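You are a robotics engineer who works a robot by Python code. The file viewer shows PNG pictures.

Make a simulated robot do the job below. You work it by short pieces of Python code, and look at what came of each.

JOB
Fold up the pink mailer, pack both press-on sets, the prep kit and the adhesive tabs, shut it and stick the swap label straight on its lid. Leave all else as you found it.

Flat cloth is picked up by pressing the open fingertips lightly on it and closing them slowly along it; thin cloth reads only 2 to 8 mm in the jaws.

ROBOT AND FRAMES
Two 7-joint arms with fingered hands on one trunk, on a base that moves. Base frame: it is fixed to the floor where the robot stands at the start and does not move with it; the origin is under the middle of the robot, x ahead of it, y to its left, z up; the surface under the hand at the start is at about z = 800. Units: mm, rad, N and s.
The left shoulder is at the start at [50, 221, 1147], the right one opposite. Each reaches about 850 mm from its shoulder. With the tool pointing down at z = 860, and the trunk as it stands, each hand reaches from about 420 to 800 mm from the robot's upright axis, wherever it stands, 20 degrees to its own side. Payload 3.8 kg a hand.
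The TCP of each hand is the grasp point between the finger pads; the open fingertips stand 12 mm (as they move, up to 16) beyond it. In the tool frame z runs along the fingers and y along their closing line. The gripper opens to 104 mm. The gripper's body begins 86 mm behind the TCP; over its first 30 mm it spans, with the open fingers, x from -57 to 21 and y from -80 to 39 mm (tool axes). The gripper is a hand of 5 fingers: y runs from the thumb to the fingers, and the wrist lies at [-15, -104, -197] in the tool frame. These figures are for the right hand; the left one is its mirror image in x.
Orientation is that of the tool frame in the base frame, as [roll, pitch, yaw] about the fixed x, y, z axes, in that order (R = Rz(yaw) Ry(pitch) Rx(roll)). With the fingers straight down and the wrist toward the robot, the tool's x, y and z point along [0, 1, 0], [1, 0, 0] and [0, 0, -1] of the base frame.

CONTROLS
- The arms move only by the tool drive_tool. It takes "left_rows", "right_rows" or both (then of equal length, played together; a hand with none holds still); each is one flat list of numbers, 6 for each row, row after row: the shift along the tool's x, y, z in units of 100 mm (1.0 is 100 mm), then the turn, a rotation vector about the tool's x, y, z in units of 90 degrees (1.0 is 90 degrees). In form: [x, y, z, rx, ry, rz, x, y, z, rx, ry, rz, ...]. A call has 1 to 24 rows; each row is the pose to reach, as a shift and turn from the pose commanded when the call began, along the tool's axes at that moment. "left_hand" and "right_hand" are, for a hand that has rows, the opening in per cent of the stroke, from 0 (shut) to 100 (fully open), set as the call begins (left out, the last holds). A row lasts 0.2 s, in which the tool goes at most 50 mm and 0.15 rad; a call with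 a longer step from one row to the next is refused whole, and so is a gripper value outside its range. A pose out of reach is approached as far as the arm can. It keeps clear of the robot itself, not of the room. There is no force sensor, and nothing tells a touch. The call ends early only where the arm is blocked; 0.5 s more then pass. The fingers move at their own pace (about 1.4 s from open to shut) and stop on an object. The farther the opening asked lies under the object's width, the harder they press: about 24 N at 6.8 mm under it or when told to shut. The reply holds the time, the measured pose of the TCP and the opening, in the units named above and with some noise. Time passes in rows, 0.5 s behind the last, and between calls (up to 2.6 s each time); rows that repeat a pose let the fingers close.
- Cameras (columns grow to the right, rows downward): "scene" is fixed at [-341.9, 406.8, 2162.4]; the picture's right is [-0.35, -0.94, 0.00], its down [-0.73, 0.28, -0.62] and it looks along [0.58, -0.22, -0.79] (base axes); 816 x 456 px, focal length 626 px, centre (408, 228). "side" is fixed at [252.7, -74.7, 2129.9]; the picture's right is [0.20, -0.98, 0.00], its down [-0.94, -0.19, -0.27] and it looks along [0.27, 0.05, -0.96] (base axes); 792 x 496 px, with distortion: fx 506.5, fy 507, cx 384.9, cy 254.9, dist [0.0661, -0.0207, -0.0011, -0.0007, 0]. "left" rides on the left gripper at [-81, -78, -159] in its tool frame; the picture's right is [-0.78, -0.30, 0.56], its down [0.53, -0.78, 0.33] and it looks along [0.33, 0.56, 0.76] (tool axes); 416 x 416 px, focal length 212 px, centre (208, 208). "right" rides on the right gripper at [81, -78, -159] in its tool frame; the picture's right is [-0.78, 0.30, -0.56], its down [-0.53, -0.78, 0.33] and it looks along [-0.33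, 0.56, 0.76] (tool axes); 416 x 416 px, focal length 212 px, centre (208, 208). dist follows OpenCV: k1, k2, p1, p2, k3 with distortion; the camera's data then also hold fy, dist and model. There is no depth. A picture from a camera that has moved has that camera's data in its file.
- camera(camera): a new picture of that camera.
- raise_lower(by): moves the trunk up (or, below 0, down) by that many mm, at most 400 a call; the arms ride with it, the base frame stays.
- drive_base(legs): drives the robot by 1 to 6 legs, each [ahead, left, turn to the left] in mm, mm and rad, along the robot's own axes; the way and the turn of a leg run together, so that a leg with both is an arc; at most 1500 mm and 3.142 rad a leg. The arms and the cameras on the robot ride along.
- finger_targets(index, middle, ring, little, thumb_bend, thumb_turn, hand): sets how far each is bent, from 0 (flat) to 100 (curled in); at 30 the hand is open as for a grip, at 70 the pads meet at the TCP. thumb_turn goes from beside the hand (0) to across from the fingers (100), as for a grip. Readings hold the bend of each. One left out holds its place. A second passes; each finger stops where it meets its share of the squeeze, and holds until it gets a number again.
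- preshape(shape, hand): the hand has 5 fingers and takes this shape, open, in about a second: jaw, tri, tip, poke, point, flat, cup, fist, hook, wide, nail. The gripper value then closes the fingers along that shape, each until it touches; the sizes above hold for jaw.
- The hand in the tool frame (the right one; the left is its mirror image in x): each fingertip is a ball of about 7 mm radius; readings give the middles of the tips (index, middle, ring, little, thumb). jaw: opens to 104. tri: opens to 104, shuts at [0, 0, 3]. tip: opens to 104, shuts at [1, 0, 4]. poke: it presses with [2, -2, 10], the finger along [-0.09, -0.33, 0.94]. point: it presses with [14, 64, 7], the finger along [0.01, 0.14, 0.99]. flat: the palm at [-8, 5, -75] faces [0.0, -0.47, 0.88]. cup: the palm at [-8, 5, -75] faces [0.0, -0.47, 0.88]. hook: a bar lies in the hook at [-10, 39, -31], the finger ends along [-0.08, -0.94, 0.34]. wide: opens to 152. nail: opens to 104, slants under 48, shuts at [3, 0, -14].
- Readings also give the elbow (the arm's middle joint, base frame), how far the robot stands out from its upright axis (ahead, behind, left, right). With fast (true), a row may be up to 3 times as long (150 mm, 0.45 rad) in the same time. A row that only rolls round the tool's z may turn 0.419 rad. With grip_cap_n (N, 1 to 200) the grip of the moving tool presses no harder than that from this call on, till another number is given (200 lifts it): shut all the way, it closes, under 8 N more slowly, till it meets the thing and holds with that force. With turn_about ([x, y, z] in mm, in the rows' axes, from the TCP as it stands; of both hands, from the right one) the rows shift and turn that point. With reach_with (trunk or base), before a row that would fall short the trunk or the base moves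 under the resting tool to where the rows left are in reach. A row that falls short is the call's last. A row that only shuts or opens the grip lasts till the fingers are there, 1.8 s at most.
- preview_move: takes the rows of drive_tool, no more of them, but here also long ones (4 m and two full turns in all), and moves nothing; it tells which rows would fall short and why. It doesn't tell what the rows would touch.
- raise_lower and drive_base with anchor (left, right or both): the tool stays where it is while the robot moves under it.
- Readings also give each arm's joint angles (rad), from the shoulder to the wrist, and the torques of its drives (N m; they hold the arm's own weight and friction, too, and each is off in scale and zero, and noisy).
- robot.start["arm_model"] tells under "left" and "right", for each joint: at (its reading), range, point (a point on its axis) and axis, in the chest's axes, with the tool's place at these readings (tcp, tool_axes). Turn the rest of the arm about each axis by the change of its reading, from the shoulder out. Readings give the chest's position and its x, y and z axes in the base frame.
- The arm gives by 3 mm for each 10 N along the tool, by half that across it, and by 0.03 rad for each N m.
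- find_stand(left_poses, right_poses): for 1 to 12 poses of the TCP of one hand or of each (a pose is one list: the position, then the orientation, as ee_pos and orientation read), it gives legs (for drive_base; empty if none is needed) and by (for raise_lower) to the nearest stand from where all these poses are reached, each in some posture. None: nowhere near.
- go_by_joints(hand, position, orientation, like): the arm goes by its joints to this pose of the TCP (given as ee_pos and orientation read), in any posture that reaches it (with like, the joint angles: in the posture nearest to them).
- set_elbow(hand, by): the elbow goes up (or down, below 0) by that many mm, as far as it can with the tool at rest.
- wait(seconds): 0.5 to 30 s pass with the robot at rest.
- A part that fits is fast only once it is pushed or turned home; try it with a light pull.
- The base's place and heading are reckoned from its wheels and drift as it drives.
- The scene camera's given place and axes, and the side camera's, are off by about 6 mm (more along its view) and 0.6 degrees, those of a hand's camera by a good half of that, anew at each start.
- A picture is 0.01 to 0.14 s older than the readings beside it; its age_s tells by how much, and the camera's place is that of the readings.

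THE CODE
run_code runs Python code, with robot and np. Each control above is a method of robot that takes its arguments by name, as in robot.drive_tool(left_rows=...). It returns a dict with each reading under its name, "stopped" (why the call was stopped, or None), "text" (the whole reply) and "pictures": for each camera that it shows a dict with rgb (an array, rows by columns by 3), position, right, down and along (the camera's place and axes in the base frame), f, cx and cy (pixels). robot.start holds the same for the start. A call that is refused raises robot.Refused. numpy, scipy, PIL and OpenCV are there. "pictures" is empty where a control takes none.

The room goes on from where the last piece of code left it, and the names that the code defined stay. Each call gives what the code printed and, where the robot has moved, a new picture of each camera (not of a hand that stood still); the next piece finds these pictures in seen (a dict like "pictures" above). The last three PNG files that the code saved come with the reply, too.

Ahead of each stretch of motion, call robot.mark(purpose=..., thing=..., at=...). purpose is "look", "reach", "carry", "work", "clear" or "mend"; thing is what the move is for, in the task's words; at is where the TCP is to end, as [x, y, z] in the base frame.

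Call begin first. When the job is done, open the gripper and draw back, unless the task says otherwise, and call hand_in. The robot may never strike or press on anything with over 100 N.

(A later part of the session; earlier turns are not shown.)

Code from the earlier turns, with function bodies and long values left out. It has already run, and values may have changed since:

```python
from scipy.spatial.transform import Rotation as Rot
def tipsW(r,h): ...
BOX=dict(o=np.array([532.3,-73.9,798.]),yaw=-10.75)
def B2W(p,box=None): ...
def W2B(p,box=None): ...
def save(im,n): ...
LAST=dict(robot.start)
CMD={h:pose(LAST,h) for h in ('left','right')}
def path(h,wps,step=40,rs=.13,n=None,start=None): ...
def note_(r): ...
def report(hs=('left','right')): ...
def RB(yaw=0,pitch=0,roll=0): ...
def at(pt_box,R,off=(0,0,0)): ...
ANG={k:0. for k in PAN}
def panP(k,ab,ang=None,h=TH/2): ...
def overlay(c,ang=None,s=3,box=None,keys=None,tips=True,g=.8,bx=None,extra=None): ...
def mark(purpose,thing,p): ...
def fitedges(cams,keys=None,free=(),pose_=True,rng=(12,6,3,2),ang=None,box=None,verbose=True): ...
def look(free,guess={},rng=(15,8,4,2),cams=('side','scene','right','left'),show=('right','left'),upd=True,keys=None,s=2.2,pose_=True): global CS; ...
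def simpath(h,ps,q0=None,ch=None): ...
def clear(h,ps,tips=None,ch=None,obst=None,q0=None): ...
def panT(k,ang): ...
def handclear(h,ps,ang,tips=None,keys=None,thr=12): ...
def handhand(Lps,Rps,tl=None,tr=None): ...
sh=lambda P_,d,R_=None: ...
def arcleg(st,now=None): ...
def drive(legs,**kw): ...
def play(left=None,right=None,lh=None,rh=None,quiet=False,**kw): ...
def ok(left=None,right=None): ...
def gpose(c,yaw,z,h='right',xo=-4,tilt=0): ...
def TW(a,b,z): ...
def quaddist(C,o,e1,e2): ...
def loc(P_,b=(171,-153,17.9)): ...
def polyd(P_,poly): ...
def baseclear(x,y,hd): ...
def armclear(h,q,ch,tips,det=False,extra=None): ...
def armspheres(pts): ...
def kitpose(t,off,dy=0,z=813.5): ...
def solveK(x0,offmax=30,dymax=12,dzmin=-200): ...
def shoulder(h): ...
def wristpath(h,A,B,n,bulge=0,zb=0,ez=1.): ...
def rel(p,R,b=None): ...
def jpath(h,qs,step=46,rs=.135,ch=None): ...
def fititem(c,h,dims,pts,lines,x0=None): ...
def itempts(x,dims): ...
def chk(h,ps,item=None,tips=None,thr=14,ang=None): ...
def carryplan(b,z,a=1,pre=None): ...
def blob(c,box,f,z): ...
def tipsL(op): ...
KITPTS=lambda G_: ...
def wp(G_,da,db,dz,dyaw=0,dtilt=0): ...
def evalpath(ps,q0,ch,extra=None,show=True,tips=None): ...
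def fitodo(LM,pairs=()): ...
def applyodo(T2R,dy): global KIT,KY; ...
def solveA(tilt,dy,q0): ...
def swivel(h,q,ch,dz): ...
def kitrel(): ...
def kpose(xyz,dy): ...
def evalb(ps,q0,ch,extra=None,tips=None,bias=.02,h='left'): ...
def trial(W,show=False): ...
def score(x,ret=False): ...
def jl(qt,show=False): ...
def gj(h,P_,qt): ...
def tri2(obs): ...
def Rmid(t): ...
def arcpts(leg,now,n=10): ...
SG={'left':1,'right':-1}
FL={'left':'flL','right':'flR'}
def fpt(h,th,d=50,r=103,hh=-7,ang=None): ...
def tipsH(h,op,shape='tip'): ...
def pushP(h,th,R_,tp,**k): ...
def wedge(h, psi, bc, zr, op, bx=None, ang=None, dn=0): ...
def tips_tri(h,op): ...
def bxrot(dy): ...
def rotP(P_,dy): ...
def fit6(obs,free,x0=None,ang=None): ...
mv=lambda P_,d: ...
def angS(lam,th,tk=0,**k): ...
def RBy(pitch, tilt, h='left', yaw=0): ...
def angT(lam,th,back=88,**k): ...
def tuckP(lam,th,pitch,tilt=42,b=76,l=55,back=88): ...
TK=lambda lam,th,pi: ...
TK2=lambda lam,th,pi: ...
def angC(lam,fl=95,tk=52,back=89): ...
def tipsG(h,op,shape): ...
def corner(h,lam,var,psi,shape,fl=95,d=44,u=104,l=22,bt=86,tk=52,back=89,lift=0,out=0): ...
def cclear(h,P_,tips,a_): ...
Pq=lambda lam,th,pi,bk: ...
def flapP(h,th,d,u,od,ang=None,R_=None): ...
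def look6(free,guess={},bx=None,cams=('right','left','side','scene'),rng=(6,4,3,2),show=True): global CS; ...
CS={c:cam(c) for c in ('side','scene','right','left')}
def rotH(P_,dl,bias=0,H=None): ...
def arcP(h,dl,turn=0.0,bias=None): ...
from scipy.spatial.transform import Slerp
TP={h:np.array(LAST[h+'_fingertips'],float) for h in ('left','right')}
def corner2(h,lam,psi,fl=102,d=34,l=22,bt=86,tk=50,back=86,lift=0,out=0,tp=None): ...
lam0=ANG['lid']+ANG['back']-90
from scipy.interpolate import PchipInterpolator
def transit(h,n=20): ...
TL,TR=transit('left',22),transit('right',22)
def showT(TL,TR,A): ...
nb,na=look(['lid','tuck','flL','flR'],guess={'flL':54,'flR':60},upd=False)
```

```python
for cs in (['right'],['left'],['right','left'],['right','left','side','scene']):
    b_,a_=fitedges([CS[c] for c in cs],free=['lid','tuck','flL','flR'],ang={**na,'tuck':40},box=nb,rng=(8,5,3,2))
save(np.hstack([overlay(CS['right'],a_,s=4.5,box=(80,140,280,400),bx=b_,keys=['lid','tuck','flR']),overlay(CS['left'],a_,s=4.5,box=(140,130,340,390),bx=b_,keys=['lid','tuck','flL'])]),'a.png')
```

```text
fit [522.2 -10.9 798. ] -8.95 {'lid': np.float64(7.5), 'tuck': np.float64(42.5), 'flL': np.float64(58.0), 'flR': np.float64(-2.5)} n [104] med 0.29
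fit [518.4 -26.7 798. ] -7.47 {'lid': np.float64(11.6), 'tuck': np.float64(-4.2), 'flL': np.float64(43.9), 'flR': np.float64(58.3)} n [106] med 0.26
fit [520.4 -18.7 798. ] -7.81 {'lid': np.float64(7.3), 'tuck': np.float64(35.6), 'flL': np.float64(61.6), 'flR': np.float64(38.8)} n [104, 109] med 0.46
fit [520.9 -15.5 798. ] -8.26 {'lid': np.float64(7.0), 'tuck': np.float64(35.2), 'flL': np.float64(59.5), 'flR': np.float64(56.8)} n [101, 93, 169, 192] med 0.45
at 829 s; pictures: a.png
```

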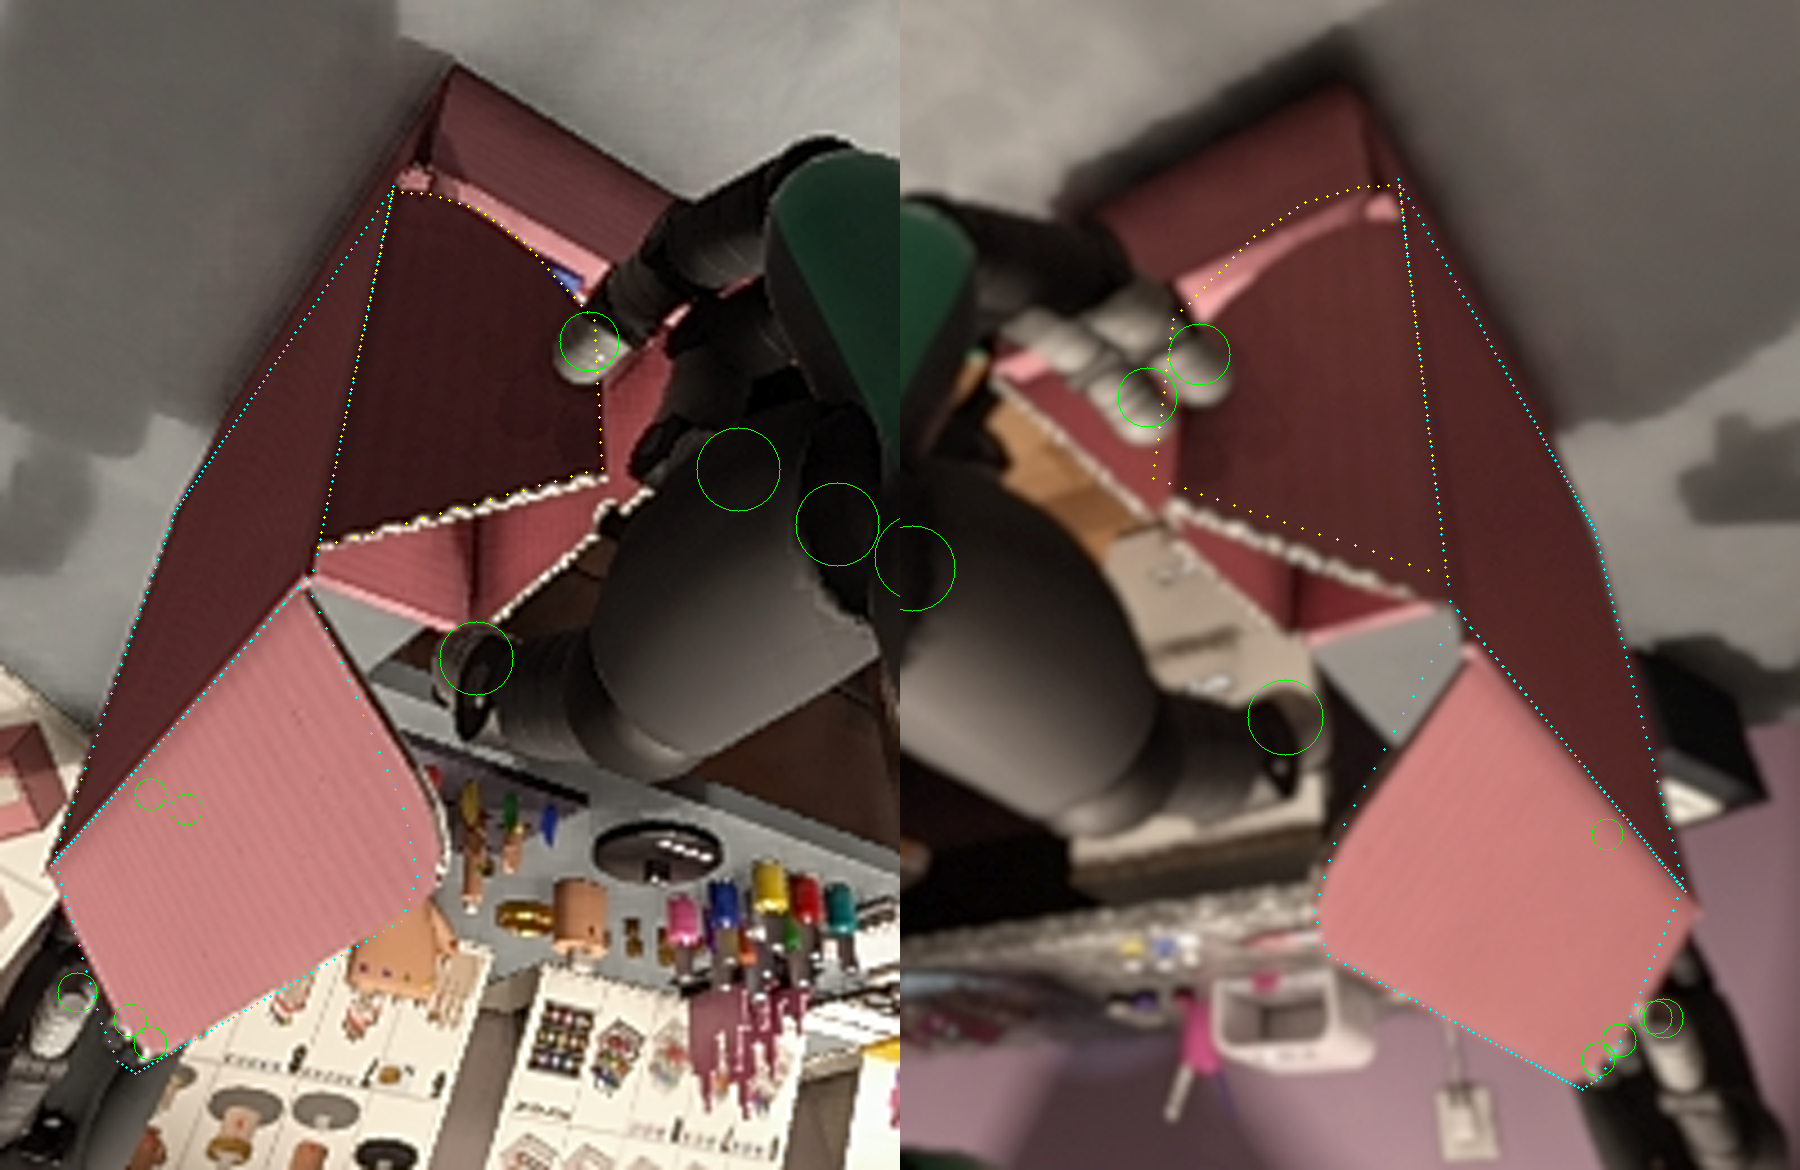

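```python
BOX.update(o=np.array([520.3,-19.,798.]),yaw=-8.0); ANG.update(lid=7.3,tuck=38,flL=58,flR=58); BOFF=np.array([0,-1.,0]); lam0=3.3
def approach(h):
    s=SG[h]; P1,_=corner2(h,lam0,-10,fl=98,d=38,tk=38,lift=13); tI=TP[h][0]
    I0=W2B(CMD[h][0]+CMD[h][1]@tI); I1=W2B(P1[0]+P1[1]@tI); out=[]; n=8
    sl=Slerp([0,1],Rot.from_matrix([CMD[h][1],P1[1]]))
    for t in np.linspace(0,1,n+1)[1:]:
        w=min(1,t/.38); I=I0+(I1-I0)*np.array([w,t,w]); R_=sl(w).as_matrix(); out.append((B2W(I)-R_@tI,R_))
    return out
AL,AR=approach('left'),approach('right'); showT(AL,AR,ANG)
```

```text
left turn 17 max step 0.095
0 [ 42. 154. 173.] [ 55. 130. 246.] {'flL': (3.1, 23)}
1 [ 43. 148. 175.] [ 63. 123. 247.] {'flL': (-1.6, 23)}
2 [ 45. 141. 178.] [ 72. 117. 247.] {'flL': (-6.3, 23)}
3 [ 45. 135. 178.] [ 72. 111. 247.] {'flL': (-6.3, 23)}
4 [ 45. 128. 178.] [ 72. 104. 247.] {'tuck': (11.9, 38), 'flL': (-6.5, 18)}
5 [ 45. 122. 178.] [ 72.  98. 247.] {'tuck': (11.9, 38), 'flL': (-8.5, 24)}
6 [ 45. 115. 178.] [ 72.  91. 247.] {'tuck': (11.9, 38), 'flL': (-4.1, 19)}
7 [ 45. 109. 178.] [ 72.  85. 247.] {'tuck': (11.9, 38), 'flL': (-9.4, 19)}
left n 8 ikerr 0.0 q [ 1.56  0.48 -1.09  0.88  1.88 -1.86  2.27] elbow [ 318.  296. 1117.] min elbow z 1106 {}
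right turn 17 max step 0.097
0 [  43. -156.  180.] [  57. -131.  246.] {}
1 [  44. -149.  183.] [  65. -125.  247.] {'flR': (10.9, 18)}
2 [  44. -143.  185.] [  72. -119.  247.] {'flR': (5.9, 18)}
3 [  44. -137.  185.] [  72. -113.  247.] {'flR': (0.5, 18)}
4 [  44. -130.  185.] [  72. -106.  247.] {'flR': (-4.9, 18)}
5 [  44. -124.  185.] [  72. -100.  247.] {'tuck': (11.9, 38), 'flR': (-7.7, 18)}
6 [  44. -117.  185.] [ 72. -93. 247.] {'tuck': (11.9, 38), 'flR': (-2.3, 18)}
7 [  44. -111.  185.] [ 72. -87. 247.] {'tuck': (11.9, 38), 'flR': (-6.3, 19)}
right n 8 ikerr 0.0 q [ 1.59  0.75 -1.27  1.38  2.01 -1.52  2.63] elbow [ 283. -436. 1126.] min elbow z 1123 {}
at 829 s; pictures: none, as the robot has not moved
```

```python
ok(AL,AR); mark('work','pink mailer lid flaps',AR[-1])
r=play(AL,AR,quiet=True); report()
t0={h:LAST[h+'_joint torques'] for h in ('left','right')}
nb,na=look(['lid','tuck','flL','flR'],guess={'flL':101,'flR':101},upd=False)
```

```text
every row is in reach
["left joints allow a turn about the tool's z of: [3.665, -0.349]", "right joints allow a turn about the tool's z of: [0.873, -6.283]"]
left box [ 53.   98.9 216.2] err(box ax) [-1.2 -0.8  0.9] rot [ 0.3 -0.1 -0.1] open 62.4 q [ 1.57  0.48 -1.12  0.89  1.9  -1.86  2.28] tq [17.93, 1.61, 3.57, 3.46, 0.67, -0.06, 0.35]
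   tips box [[43.5, 108.6, 178.5], [27.4, 105.5, 185.8], [30.9, 143.1, 251.9], [20.6, 147.5, 259.9], [70.9, 83.9, 248.0]] bend [46.0, 45.0, 95.0, 96.0, 46.0, 99.0]
right box [  55.7 -104.9  219.3] err(box ax) [-2.2 -1.8  2. ] rot [ 0.2 -0.1  0.2] open 57.9 q [ 1.61  0.77 -1.29  1.4   2.02 -1.52  2.63] tq [14.56, 0.26, 9.38, 1.45, 0.97, 0.45, -0.09]
   tips box [[42.2, -113.6, 186.0], [49.2, -147.4, 244.2], [34.4, -149.7, 254.5], [24.4, -153.9, 262.3], [69.9, -88.8, 249.3]] bend [47.0, 93.0, 95.0, 96.0, 48.0, 100.0]
fit [525.2 -18.1 798. ] -10.45 {'lid': np.float64(4.9), 'tuck': np.float64(40.4), 'flL': np.float64(105.9), 'flR': np.float64(99.8)} n [155, 160, 100, 97] med 0.43
at 831 s; pictures: scene, right, left, side, a.png
```

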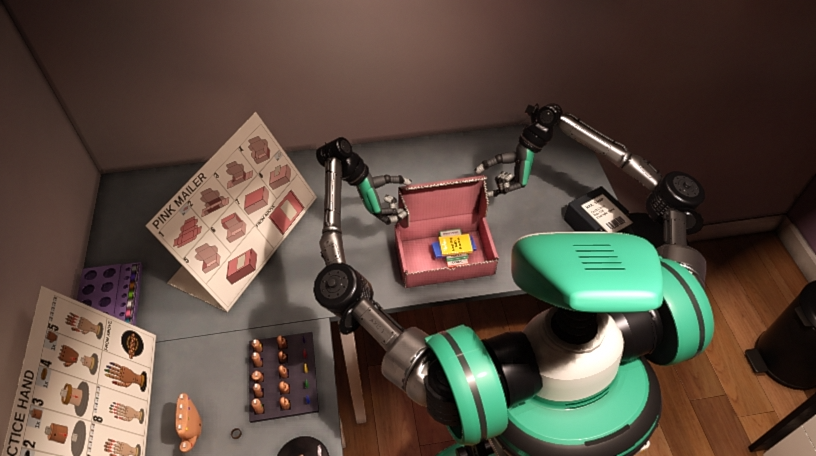

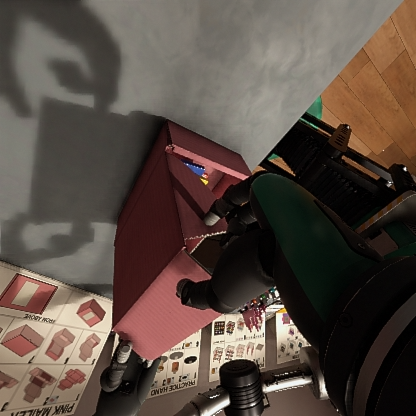

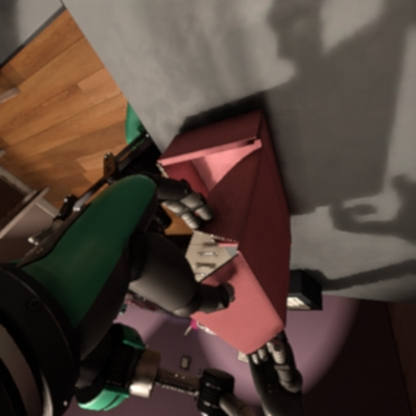

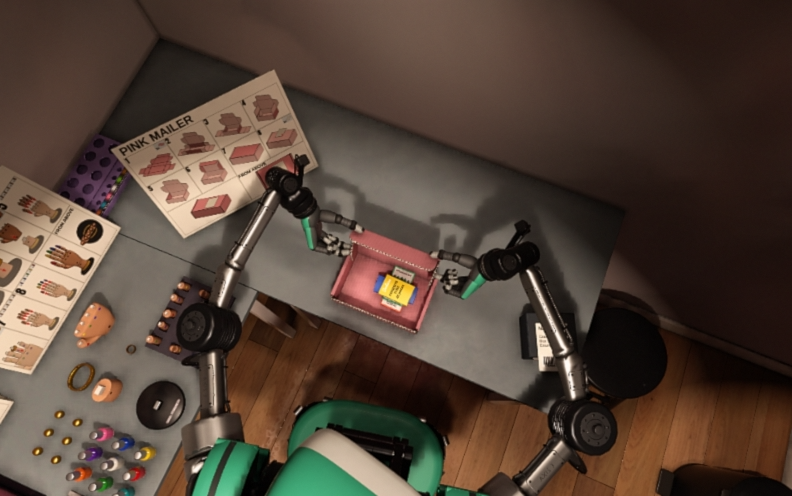

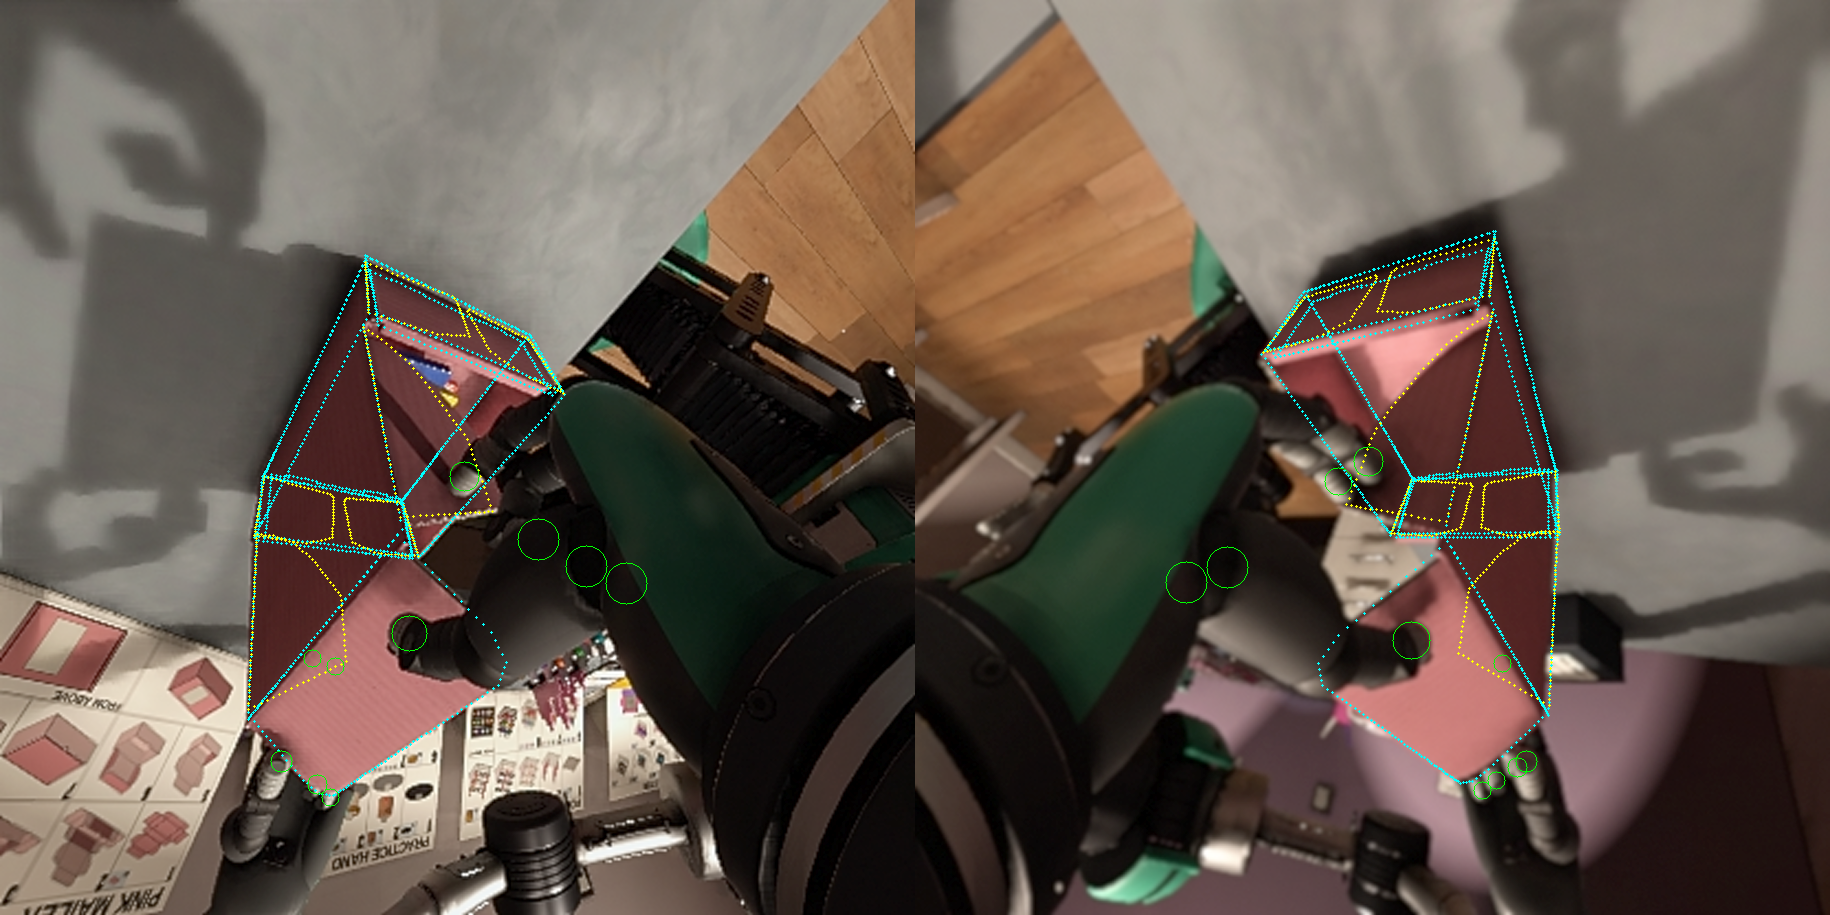

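```python
b6=look6(['lid','tuck','flL','flR'],guess={k:na[k] for k in('lid','tuck','flL','flR')},bx=nb)
BOX.update(nb); ANG.update(na)
def inpan(k,Pb,ang=None):
    t,R_=panT(k,ang or ANG); return (np.atleast_2d(Pb)-t)@R_
for h in ('left','right'):
    Tb=W2B(tipsW(LAST,h)); print(h,'thumb in tuck',(inpan('tuck',Tb[4])-[290.7,0,0]).round(1),'idx in flap',(inpan(FL[h],Tb[:2])-[146.8,SG[h]*107.5,0]).round(1))
BOFF=np.array([0,-1.,0])
def arcC(h,lam):
    psi=np.interp(lam,[3,52],[-10,10]); tk=np.interp(lam,[0,12],[40,50])
    return corner2(h,lam,psi,fl=101,d=35,tk=tk,l=24)[0]
lams=[3,6,9,12,15,18,21]
CL,CR=[arcC('left',l) for l in lams],[arcC('right',l) for l in lams]
for h,ps in(('left',CL),('right',CR)):
    print(h,W2B(CMD[h][0]+TP[h][[0,4]]@CMD[h][1].T).round(0).tolist())
    for l,p in zip(lams,ps): print(l,W2B(p[0]+TP[h][[0,4]]@p[1].T).round(0).tolist(),round(Rot.from_matrix(p[1]@CMD[h][1].T).magnitude(),2))
```

```text
fit [525.9 -19.6 798. ] -10.3 {'lid': np.float64(1.7), 'tuck': np.float64(47.4), 'flL': np.float64(105.0), 'flR': np.float64(96.7), '_rx': np.float64(-0.2), '_ry': np.float64(-1.9), '_z': np.float64(1.1)} n [110, 104, 156, 165] med 0.44
left thumb in tuck [[32.8 85.1 -8.6]] idx in flap [[105.9  41.5 -12.1]
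 [113.4  57.8 -12.9]]
right thumb in tuck [[ 29.5 -87.5 -14.2]] idx in flap [[113.2 -33.6 -11.1]
 [171.3 -18.8 -42.4]]
left [[35.0, 109.0, 178.0], [64.0, 86.0, 247.0]]
3 [[38.0, 108.0, 168.0], [60.0, 85.0, 239.0]] 0.09
6 [[34.0, 108.0, 165.0], [51.0, 85.0, 238.0]] 0.16
9 [[29.0, 108.0, 161.0], [41.0, 85.0, 235.0]] 0.22
12 [[25.0, 108.0, 158.0], [32.0, 85.0, 232.0]] 0.28
15 [[20.0, 108.0, 155.0], [24.0, 85.0, 230.0]] 0.33
18 [[16.0, 108.0, 151.0], [15.0, 85.0, 226.0]] 0.38
21 [[12.0, 108.0, 148.0], [8.0, 85.0, 223.0]] 0.43
right [[44.0, -111.0, 185.0], [71.0, -86.0, 247.0]]
3 [[38.0, -110.0, 175.0], [60.0, -87.0, 239.0]] 0.11
6 [[33.0, -110.0, 172.0], [51.0, -87.0, 238.0]] 0.16
9 [[28.0, -110.0, 168.0], [41.0, -87.0, 235.0]] 0.22
12 [[23.0, -110.0, 164.0], [32.0, -87.0, 232.0]] 0.28
15 [[19.0, -110.0, 161.0], [24.0, -87.0, 230.0]] 0.33
18 [[14.0, -110.0, 158.0], [15.0, -87.0, 226.0]] 0.37
21 [[10.0, -110.0, 155.0], [8.0, -87.0, 223.0]] 0.42
at 831 s; pictures: none, as the robot has not moved
```

```python
def arcC(h,lam):
    psi=np.interp(lam,[3,52],[-10,10]); tk=np.interp(lam,[0,12],[41,50])
    return corner2(h,lam,psi,fl=101,d=32 if h=='left' else 34,tk=tk,l=25)[0]
CL,CR=[arcC('left',l) for l in lams],[arcC('right',l) for l in lams]
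ok(CL,CR); mark('work','pink mailer lid',arcC('right',52))
r=play(CL,CR,quiet=True); report()
nb,na=look(['lid','tuck','flL','flR'],guess={'flL':101,'flR':101,'lid':20,'tuck':52},upd=False)
```

```text
every row is in reach
["left joints allow a turn about the tool's z of: [3.491, -1.047]", "right joints allow a turn about the tool's z of: [1.396, -6.283]"]
left box [  4.7  98.8 188.5] err(box ax) [-1.5 -1.1  1.9] rot [0.4 0.1 0.1] open 62.4 q [ 1.34  0.81 -1.02  1.46  1.83 -1.5   2.05] tq [14.21, 1.23, 4.2, 3.39, 0.59, 0.14, 0.32]
   tips box [[13.4, 107.3, 150.4], [-4.5, 106.5, 150.0], [-25.1, 146.9, 211.2], [-37.2, 152.8, 213.9], [4.7, 83.8, 225.7]] bend [46.0, 46.0, 95.0, 96.0, 46.0, 99.0]
right box [   5.9 -104.3  191.8] err(box ax) [-2.5 -1.7  2. ] rot [-0.2  0.1  0.2] open 59.2 q [ 1.52  1.05 -1.32  1.94  1.73 -1.12  2.6 ] tq [10.99, 0.63, 9.17, 0.43, 0.37, 0.54, -0.13]
   tips box [[8.5, -110.8, 157.1], [-5.3, -148.6, 211.2], [-22.7, -153.1, 214.2], [-34.6, -158.4, 216.6], [3.9, -89.2, 224.6]] bend [47.0, 93.0, 95.0, 96.0, 48.0, 100.0]
fit [526.6 -17.9 798. ] -10.98 {'lid': np.float64(26.1), 'tuck': np.float64(51.5), 'flL': np.float64(84.2), 'flR': np.float64(108.4)} n [93, 117, 83, 99] med 0.49
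at 833 s; pictures: scene, right, left, side, a.png
```

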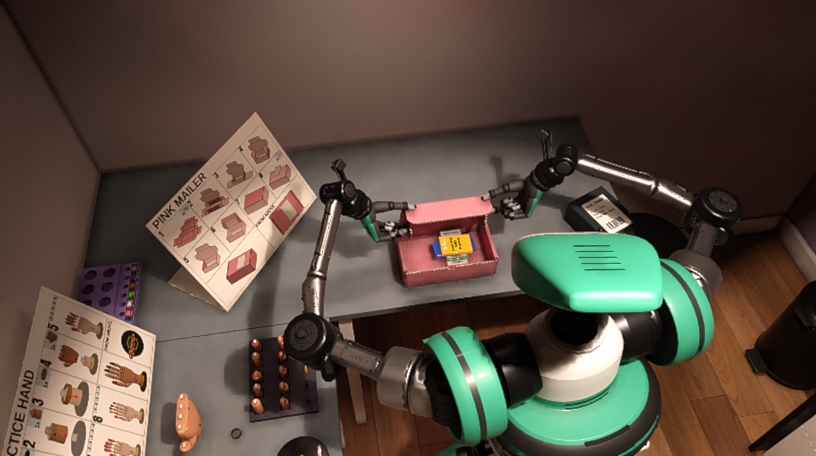

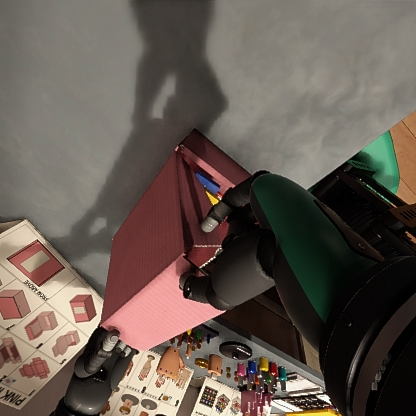

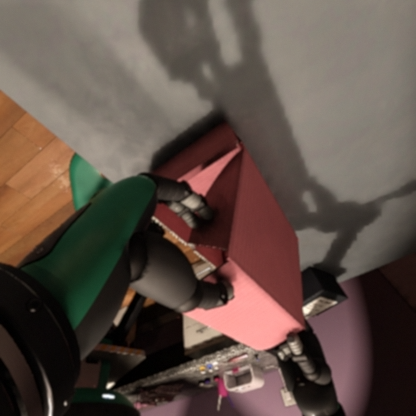

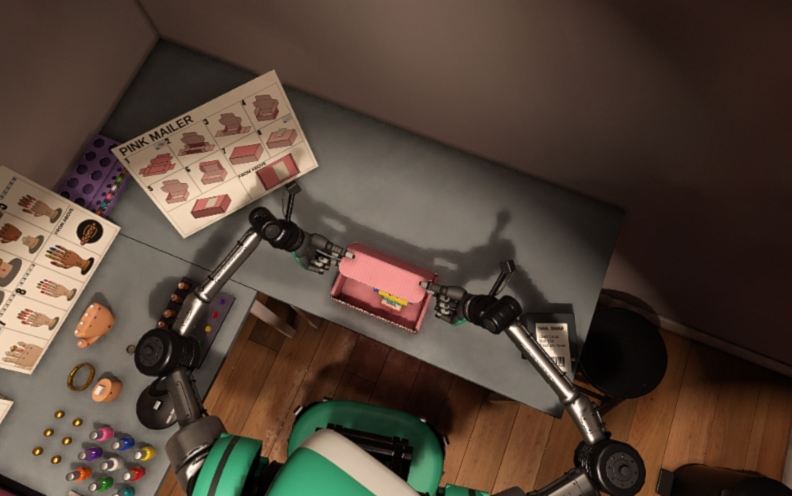

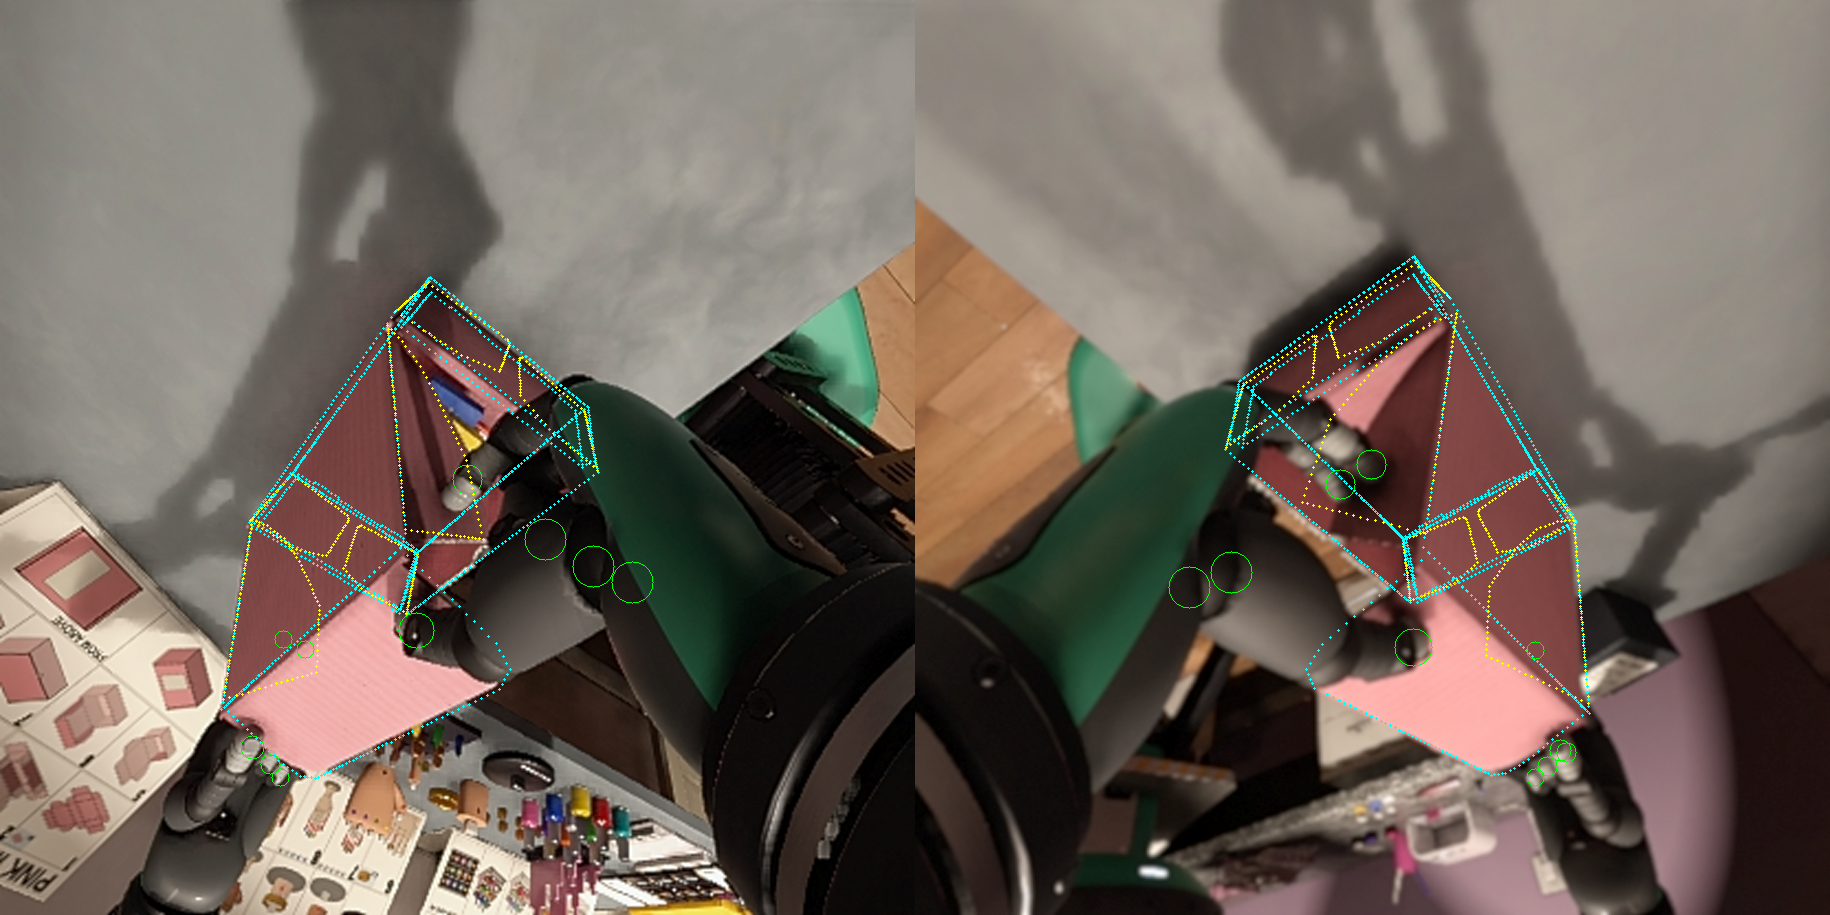

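```python
def arcC(h,lam,fl=101):
    psi=np.interp(lam,[3,52],[-10,10])
    return corner2(h,lam,psi,fl=fl,d=32 if h=='left' else 34,tk=50,l=25)[0]
st=[(25,101),(29.5,101),(34,101),(38.5,101),(43,101),(47,101),(50.5,96),(53,86),(54,77)]
CL,CR=[arcC('left',*l) for l in st],[arcC('right',*l) for l in st]
for h,ps in(('left',CL),('right',CR)):
    print(h,[handclear(h,p,angC(l[0],max(l[1],88),50,86),keys=['outL','outR','spL','spR','front','lid'],thr=12) for l,p in zip(st,ps)][-3:]); _=clear(h,ps)
ok(CL,CR)
r=play(CL,CR,quiet=True); report()
nb,na=look(['lid','tuck'],guess={'flL':89,'flR':89,'lid':57,'tuck':50},upd=False)
```

```text
left [{}, {}, {}]
left n 9 ikerr 0.0 q [ 1.08  1.15 -1.01  2.    1.45 -1.02  1.9 ] elbow [ 170.  440. 1072.] min elbow z 1060 {}
right [{}, {}, {}]
right n 9 ikerr 0.0 q [ 1.45  1.12 -1.46  2.34  0.95 -1.11  2.82] elbow [ 198. -509. 1107.] min elbow z 1107 {}
every row is in reach
["left joints allow a turn about the tool's z of: [0.873, -2.094]", "right joints allow a turn about the tool's z of: [0.524, -1.571]"]
left box [-44.5 106.2 134.4] err(box ax) [ 0.1 -0.9  1.8] rot [-0.1  0.2 -0.1] open 60.4 q [ 1.09  1.15 -1.02  2.    1.46 -1.02  1.9 ] tq [10.34, 4.5, 5.15, 2.08, -0.02, 0.27, 0.13]
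   tips box [[-18.4, 119.6, 110.3], [-34.4, 120.8, 101.6], [-77.2, 153.0, 152.7], [-89.9, 161.7, 150.9], [-62.6, 85.2, 160.6]] bend [47.0, 48.0, 95.0, 97.0, 46.0, 99.0]
right box [ -46.8 -109.9  136.7] err(box ax) [-2.1 -0.7 -0. ] rot [ 0.   0.  -0.1] open 56.0 q [ 1.42  1.13 -1.43  2.35  0.94 -1.12  2.82] tq [8.97, 1.67, 8.26, 1.67, -0.44, 0.31, -0.04]
   tips box [[-27.2, -124.5, 111.8], [-65.1, -149.2, 158.3], [-81.5, -157.2, 157.1], [-92.3, -163.0, 154.1], [-66.4, -88.5, 161.6]] bend [48.0, 93.0, 95.0, 96.0, 50.0, 100.0]
fit [526.2 -17.3 798. ] -11.37 {'lid': np.float64(58.7), 'tuck': np.float64(47.8)} n [106, 88, 58, 25] med 0.33
at 836 s; pictures: scene, right, left, side, a.png
```

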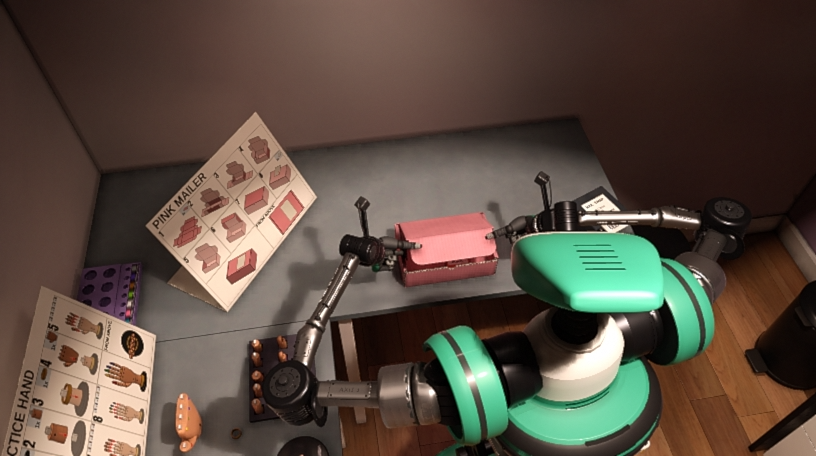

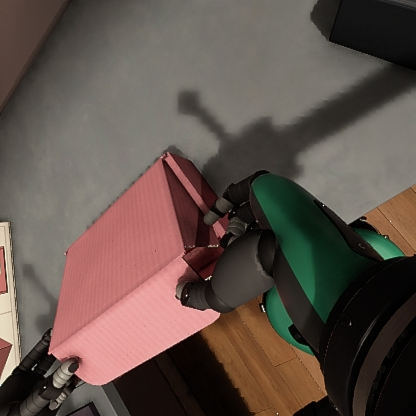

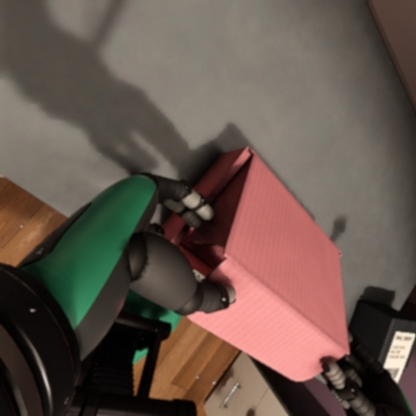

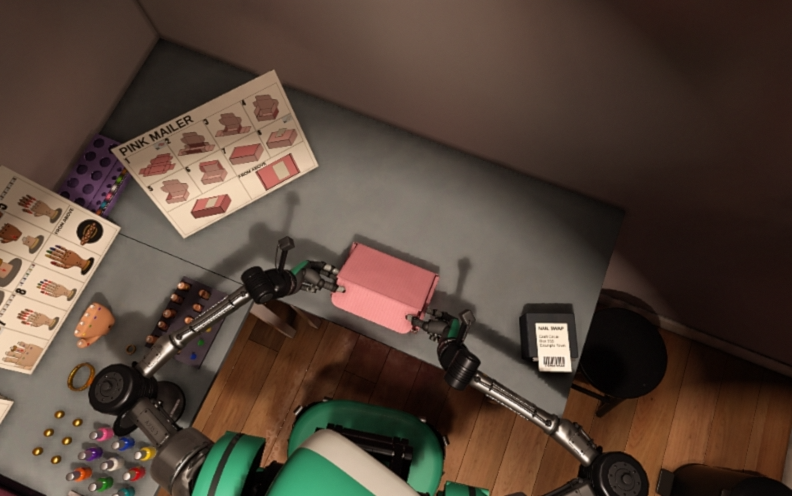

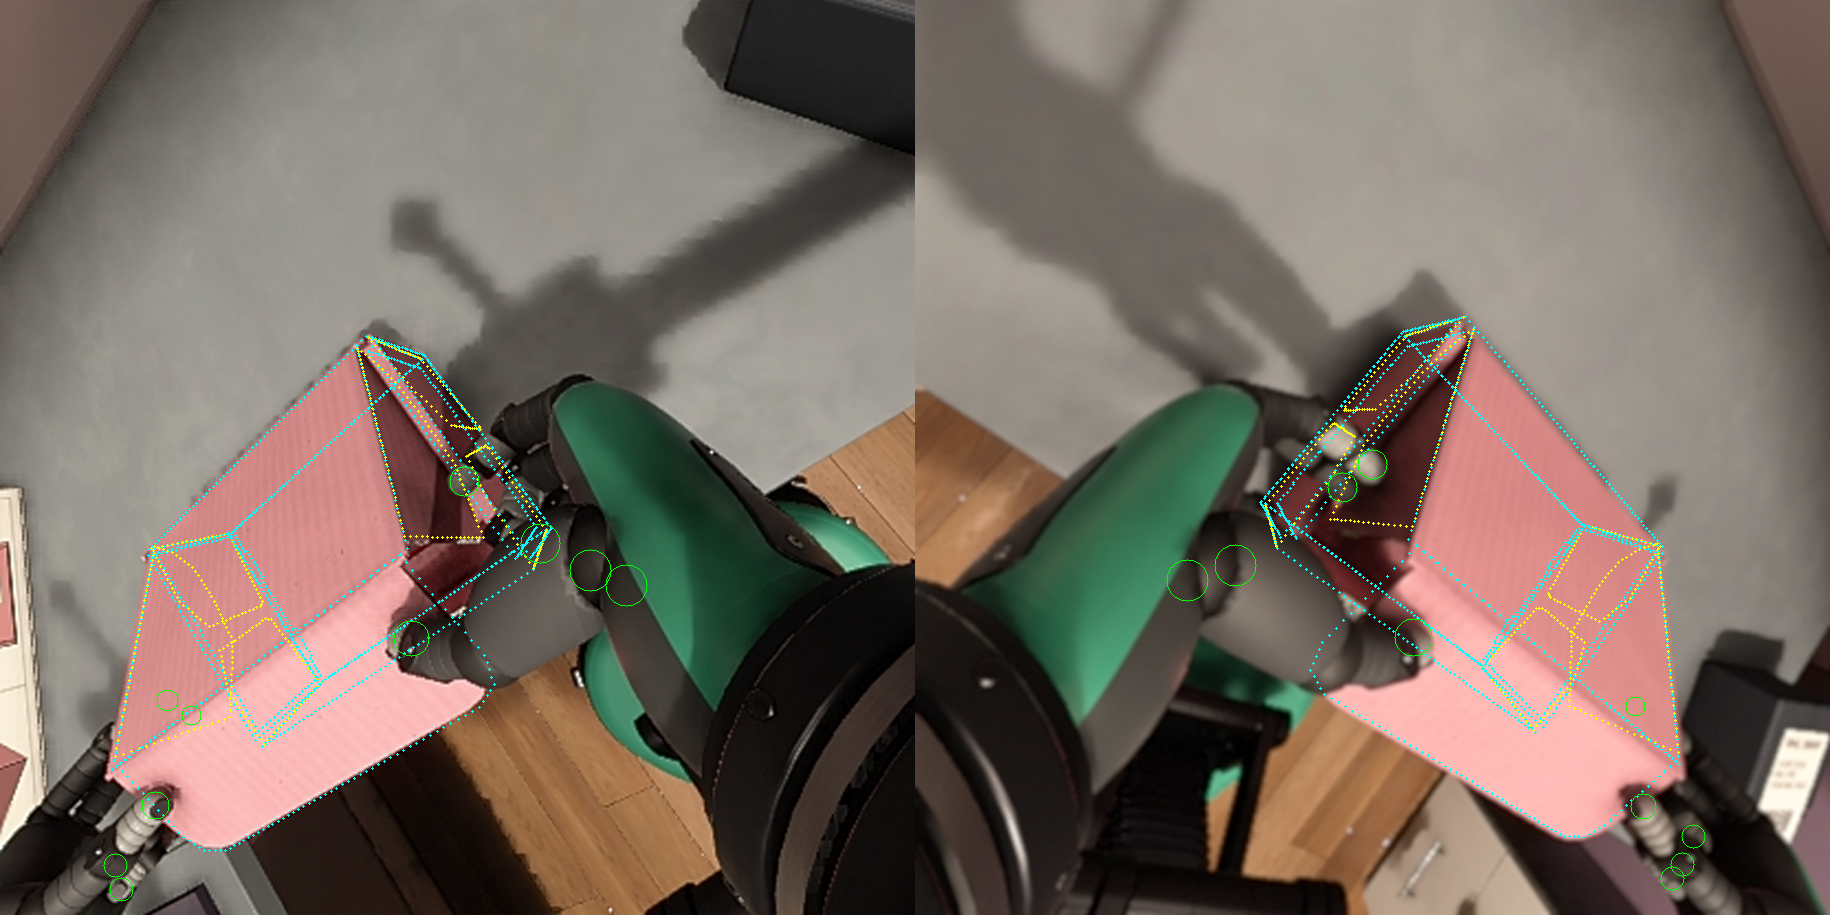

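```python
BOX.update(nb); ANG.update(na)
def tipsJ(h,op):
    m=np.array([1 if h=='right' else -1,1,1]); f=op/104
    O=np.array([[6,59,3],[-11,59,4],[-28,60,0],[-43,57,-19],[0,-60,2.]]); S=np.array([[6,7,4],[-11,7,4],[-27,8,0],[-42,10,-12],[0,-8,3.]])
    return (S+(O-S)*f)*m
def tuckball(lam,th,l,b,back=86): return panP('tuck',[(290.7+l,b)],angC(lam,89,th,back),h=-7)[0]
def pushP(h,lam,th,l,b,R_,tips,back=86,d=(0,0,0)): return at(tuckball(lam,th,l,b,back)+np.array(d),R_,tips[4])
for h in ('left','right'):
  s=SG[h]; tp=tipsJ(h,70)
  for b,yaw,pitch,roll in [(0,0,25,0),(-15,0,25,0),(0,0,20,-20*s),(0,-20*s,25,0),(0,-25*s,20,-15*s),(0,0,25,15*s)]:
    R_=RB(yaw,pitch,roll); P0=pushP(h,55,48,48,b,R_,tp,d=(0,0,50))
    ps=path(h,[sh(CMD[h],[0,s*20,60]),P0,pushP(h,55,48,48,b,R_,tp),pushP(h,55,103,42,b,R_,tp),pushP(h,68,100,42,b,R_,tp)])
    o=simpath(h,ps); Q=np.array([x[0] for x in o])
    print(h,b,yaw,pitch,roll,'n',len(ps),'err',round(max(x[1] for x in o),1),'q4max',Q[:,3].max().round(2),'q6',Q[:,5].min().round(2),Q[:,5].max().round(2),'q2max',Q[:,1].max().round(2),'end',Q[-1].round(2),'elbow',o[-1][3][3].round(0),'wrist',o[-1][3][5].round(0))
print({k:v for k,v in LAST.items() if 'stand' in k or 'out' in k})
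```

```text
left 0 0 25 0 n 18 err 0.0 q4max 2.35 q6 -1.46 -1.09 q2max 1.18 end [ 1.33  0.75 -1.55  2.23  0.14 -1.3   1.45] elbow [ 264.  362. 1057.] wrist [ 323.   39. 1041.]
left -15 0 25 0 n 18 err 0.0 q4max 2.34 q6 -1.49 -1.09 q2max 1.18 end [ 1.36  0.7  -1.58  2.22  0.14 -1.34  1.47] elbow [ 274.  350. 1059.] wrist [ 320.   24. 1041.]
left 0 0 20 -20 n 16 err 0.0 q4max 2.35 q6 -1.18 -0.98 q2max 1.18 end [ 1.13  0.9  -1.33  2.22  0.28 -0.98  1.52] elbow [ 221.  395. 1038.] wrist [ 347.   91. 1037.]
left 0 -20 25 0 n 20 err 0.0 q4max 2.34 q6 -1.15 -0.89 q2max 1.18 end [ 1.17  0.88 -1.35  2.22  0.29 -0.89  1.06] elbow [ 228.  390. 1040.] wrist [ 345.   82. 1041.]
left 0 -25 20 -15 n 19 err 0.0 q4max 2.22 q6 -1.13 -0.67 q2max 1.18 end [ 1.1   0.91 -1.21  2.1   0.77 -0.67  0.8 ] elbow [ 217.  398. 1036.] wrist [ 390.  118. 1043.]
left 0 0 25 15 n 20 err 0.0 q4max 2.3 q6 -1.63 -1.09 q2max 1.18 end [ 1.48  0.6  -1.7   2.18  0.16 -1.5   1.35] elbow [ 297.  325. 1081.] wrist [ 3.150e+02 -1.000e+00  1.039e+03]
right 0 0 25 0 n 18 err 0.0 q4max 2.37 q6 -1.8 -1.16 q2max 1.18 end [ 1.81  0.23 -1.95  1.97  0.54 -1.7   2.07] elbow [ 341. -296. 1161.] wrist [ 317.   10. 1041.]
right -15 0 25 0 n 18 err 0.0 q4max 2.38 q6 -1.8 -1.16 q2max 1.18 end [ 1.81  0.28 -1.96  2.02  0.51 -1.71  2.07] elbow [ 339. -311. 1159.] wrist [ 314.   -5. 1041.]
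right 0 0 20 20 n 15 err 0.0 q4max 2.38 q6 -1.62 -1.16 q2max 1.18 end [ 1.68  0.47 -1.87  2.11  0.34 -1.51  2.24] elbow [ 323. -365. 1125.] wrist [ 319.  -48. 1037.]
right 0 20 25 0 n 19 err 0.0 q4max 2.38 q6 -1.52 -1.16 q2max 1.18 end [ 1.74  0.42 -1.92  2.09  0.32 -1.4   1.82] elbow [ 328. -352. 1142.] wrist [ 321.  -39. 1041.]
right 0 25 20 15 n 18 err 0.0 q4max 2.38 q6 -1.29 -1.08 q2max 1.19 end [ 1.59  0.64 -1.77  2.11  0.31 -1.08  1.79] elbow [ 300. -408. 1107.] wrist [ 348.  -89. 1043.]
right 0 0 25 -15 n 19 err 0.0 q4max 2.37 q6 -1.87 -1.16 q2max 1.18 end [ 1.86  0.07 -1.99  1.83  0.68 -1.77  1.89] elbow [ 342. -250. 1174.] wrist [ 325.   49. 1039.]
{'stands out': [551.0, 377.0, 552.0, 536.0], "left joints allow a turn about the tool's z of": [0.873, -2.094], "right joints allow a turn about the tool's z of": [0.524, -1.571], 'right hand out of reach, approached as far as the arm can': 'row 7 (row 7: joint 4 at its end (1 is at the shoulder); short by 24.0 mm and 0.14 rad)', 'left hand out of reach, approached as far as the arm can': 'row 3 (row 3: joint 4 at its end (1 is at the shoulder); short by 36.0 mm and 0.035 rad)'}
at 836 s; pictures: none, as the robot has not moved
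```

```python
TP={h:np.array(LAST[h+'_fingertips'],float) for h in ('left','right')}
RPU=RB(-12,26,-8); tJ=tipsJ('left',70)
def spl(h,ts,pts,R1,rot=(0,1),n=16,off=(0,0,0),start=None):
    p0,R0=start or CMD[h]; off=np.array(off,float); f=PchipInterpolator([0]+list(ts),np.vstack([W2B(p0+R0@off)]+[np.array(p,float) for p in pts])); sl=Slerp([0,1],Rot.from_matrix([R0,R1])); out=[]
    for t in np.linspace(0,1,n+1)[1:]:
        R_=sl(np.clip((t-rot[0])/(rot[1]-rot[0]),0,1)).as_matrix(); out.append((B2W(f(t))-R_@off,R_))
    return out
PH=pushP('left',55,48,49,0,RPU,tJ,d=(0,0,32)); print(W2B(PH[0]),W2B(CMD['left'][0]))
c0=W2B(CMD['left'][0])
TL=spl('left',[.15,.45,1],[c0+[-2,16,26],[-48,112,205],W2B(PH[0])],RPU,rot=(.06,1),n=18)
showT(TL,[],ANG)
print(handhand(TL,[CMD['right']],TP['left'],TP['right']),handhand(TL[-1:],[CMD['right']],tipsJ('left',104),TP['right']),handclear('left',TL[-1],ANG,tips=tipsJ('left',104),thr=30))
ok(TL)
```

```text
[-50.70988017  -4.97253039 205.1745864 ] [-47.11231394 105.34093174 132.59750351]
left turn 98 max step 0.102
0 [-22. 128. 118.] [-66.  92. 169.] {'tuck': (8.8, 38), 'flL': (10.7, 18)}
1 [-21. 134. 130.] [-69.  98. 176.] {}
2 [-19. 135. 142.] [-72.  99. 183.] {}
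3 [-18. 134. 156.] [-74.  98. 191.] {}
4 [-16. 132. 170.] [-76.  97. 199.] {}
5 [-14. 129. 183.] [-77.  96. 206.] {}
6 [-13. 126. 193.] [-79.  94. 211.] {}
7 [-12. 121. 199.] [-80.  93. 211.] {}
8 [-11. 116. 202.] [-81.  91. 208.] {}
9 [-11. 108. 204.] [-83.  86. 205.] {}
10 [-10.  98. 207.] [-83.  80. 202.] {}
11 [-11.  86. 209.] [-84.  73. 199.] {}
12 [-11.  72. 211.] [-84.  64. 197.] {}
13 [-12.  57. 213.] [-85.  53. 194.] {}
14 [-13.  40. 215.] [-85.  41. 192.] {}
15 [-14.  21. 217.] [-84.  28. 189.] {}
16 [-16.   2. 218.] [-84.  14. 188.] {}
17 [-18. -19. 219.] [-83.  -1. 186.] {}
left n 18 ikerr 0.0 q [ 1.27  0.92 -1.18  2.37  0.51 -1.1   1.19] elbow [ 231.  400. 1069.] min elbow z 1069 {}
78 85 {'tuck': (25.5, 38)}
every row is in reach
at 836 s; pictures: scene, side
```

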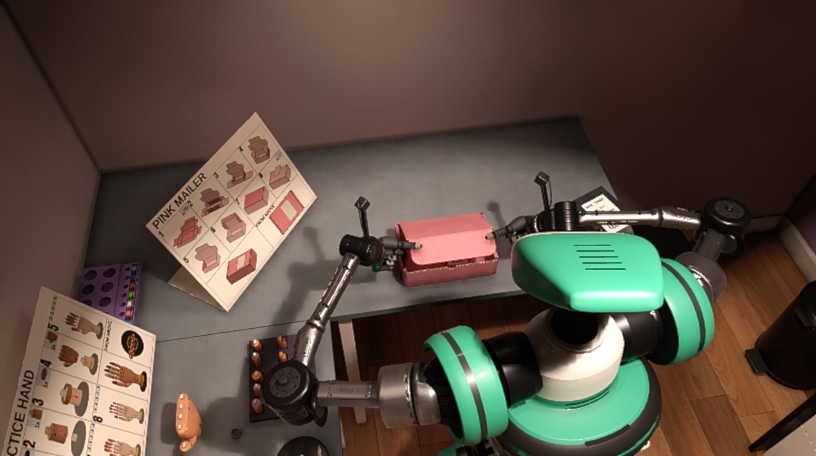

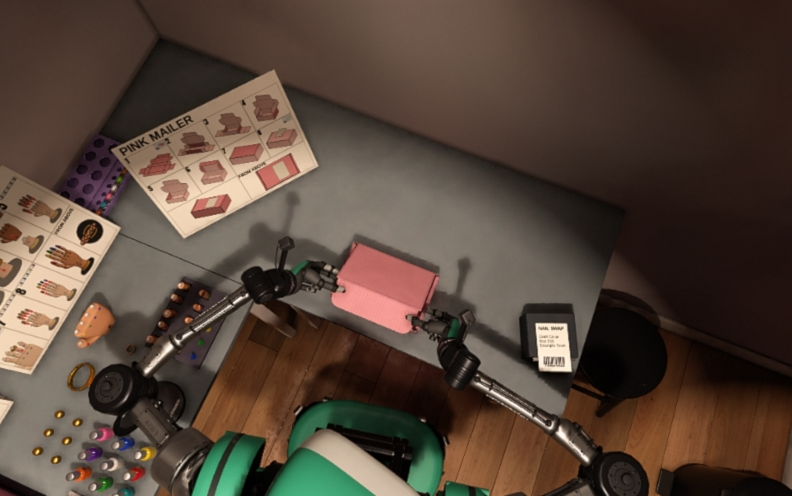

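```python
TL=spl('left',[.15,.45,1],[c0+[-2,16,26],[-48,112,205],W2B(PH[0])],RPU,rot=(.06,1),n=15)
ok(TL); mark('reach','pink mailer tuck flap',pushP('left',55,48,49,0,RPU,tJ))
r=play(TL,quiet=True)
r=robot.preshape(shape='jaw',hand='left'); note_(r); report()
nb,na=look(['lid','tuck'],upd=False)
```

```text
every row is in reach
["left joints allow a turn about the tool's z of: [4.014, -1.745]"]
left box [-50.9  -7.2 206.2] err(box ax) [-0.2 -2.2  1. ] rot [-0.1 -0.1  0.1] open 94.6 q [ 1.26  0.91 -1.18  2.37  0.5  -1.11  1.19] tq [10.56, 2.77, 5.3, 2.63, -1.08, 0.43, 0.27]
   tips box [[0.8, -20.5, 229.4], [4.4, -4.8, 227.2], [4.1, 12.7, 225.0], [-6.3, 30.9, 232.3], [-103.0, -0.0, 178.8]] bend [32.0, 31.0, 33.0, 42.0, 35.0, 98.0]
right box [ -46.8 -112.3  137.6] err(box ax) [-3.  -1.3  0.9] rot [ 0.1  0.1 -0.1] open 56.4 q [ 1.42  1.13 -1.43  2.35  0.94 -1.12  2.82] tq [8.48, 2.3, 7.47, 0.72, -0.49, 0.06, -0.1]
   tips box [[-27.0, -126.5, 112.7], [-64.4, -151.8, 159.2], [-80.7, -160.1, 158.0], [-91.3, -166.1, 155.0], [-65.5, -91.5, 160.1]] bend [48.0, 93.0, 95.0, 96.0, 48.0, 100.0]
fit [527.3 -17.  798. ] -11.41 {'lid': np.float64(60.4), 'tuck': np.float64(47.3)} n [120, 88, 46, 74] med 0.5
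at 845 s; pictures: scene, left, side, a.png
```

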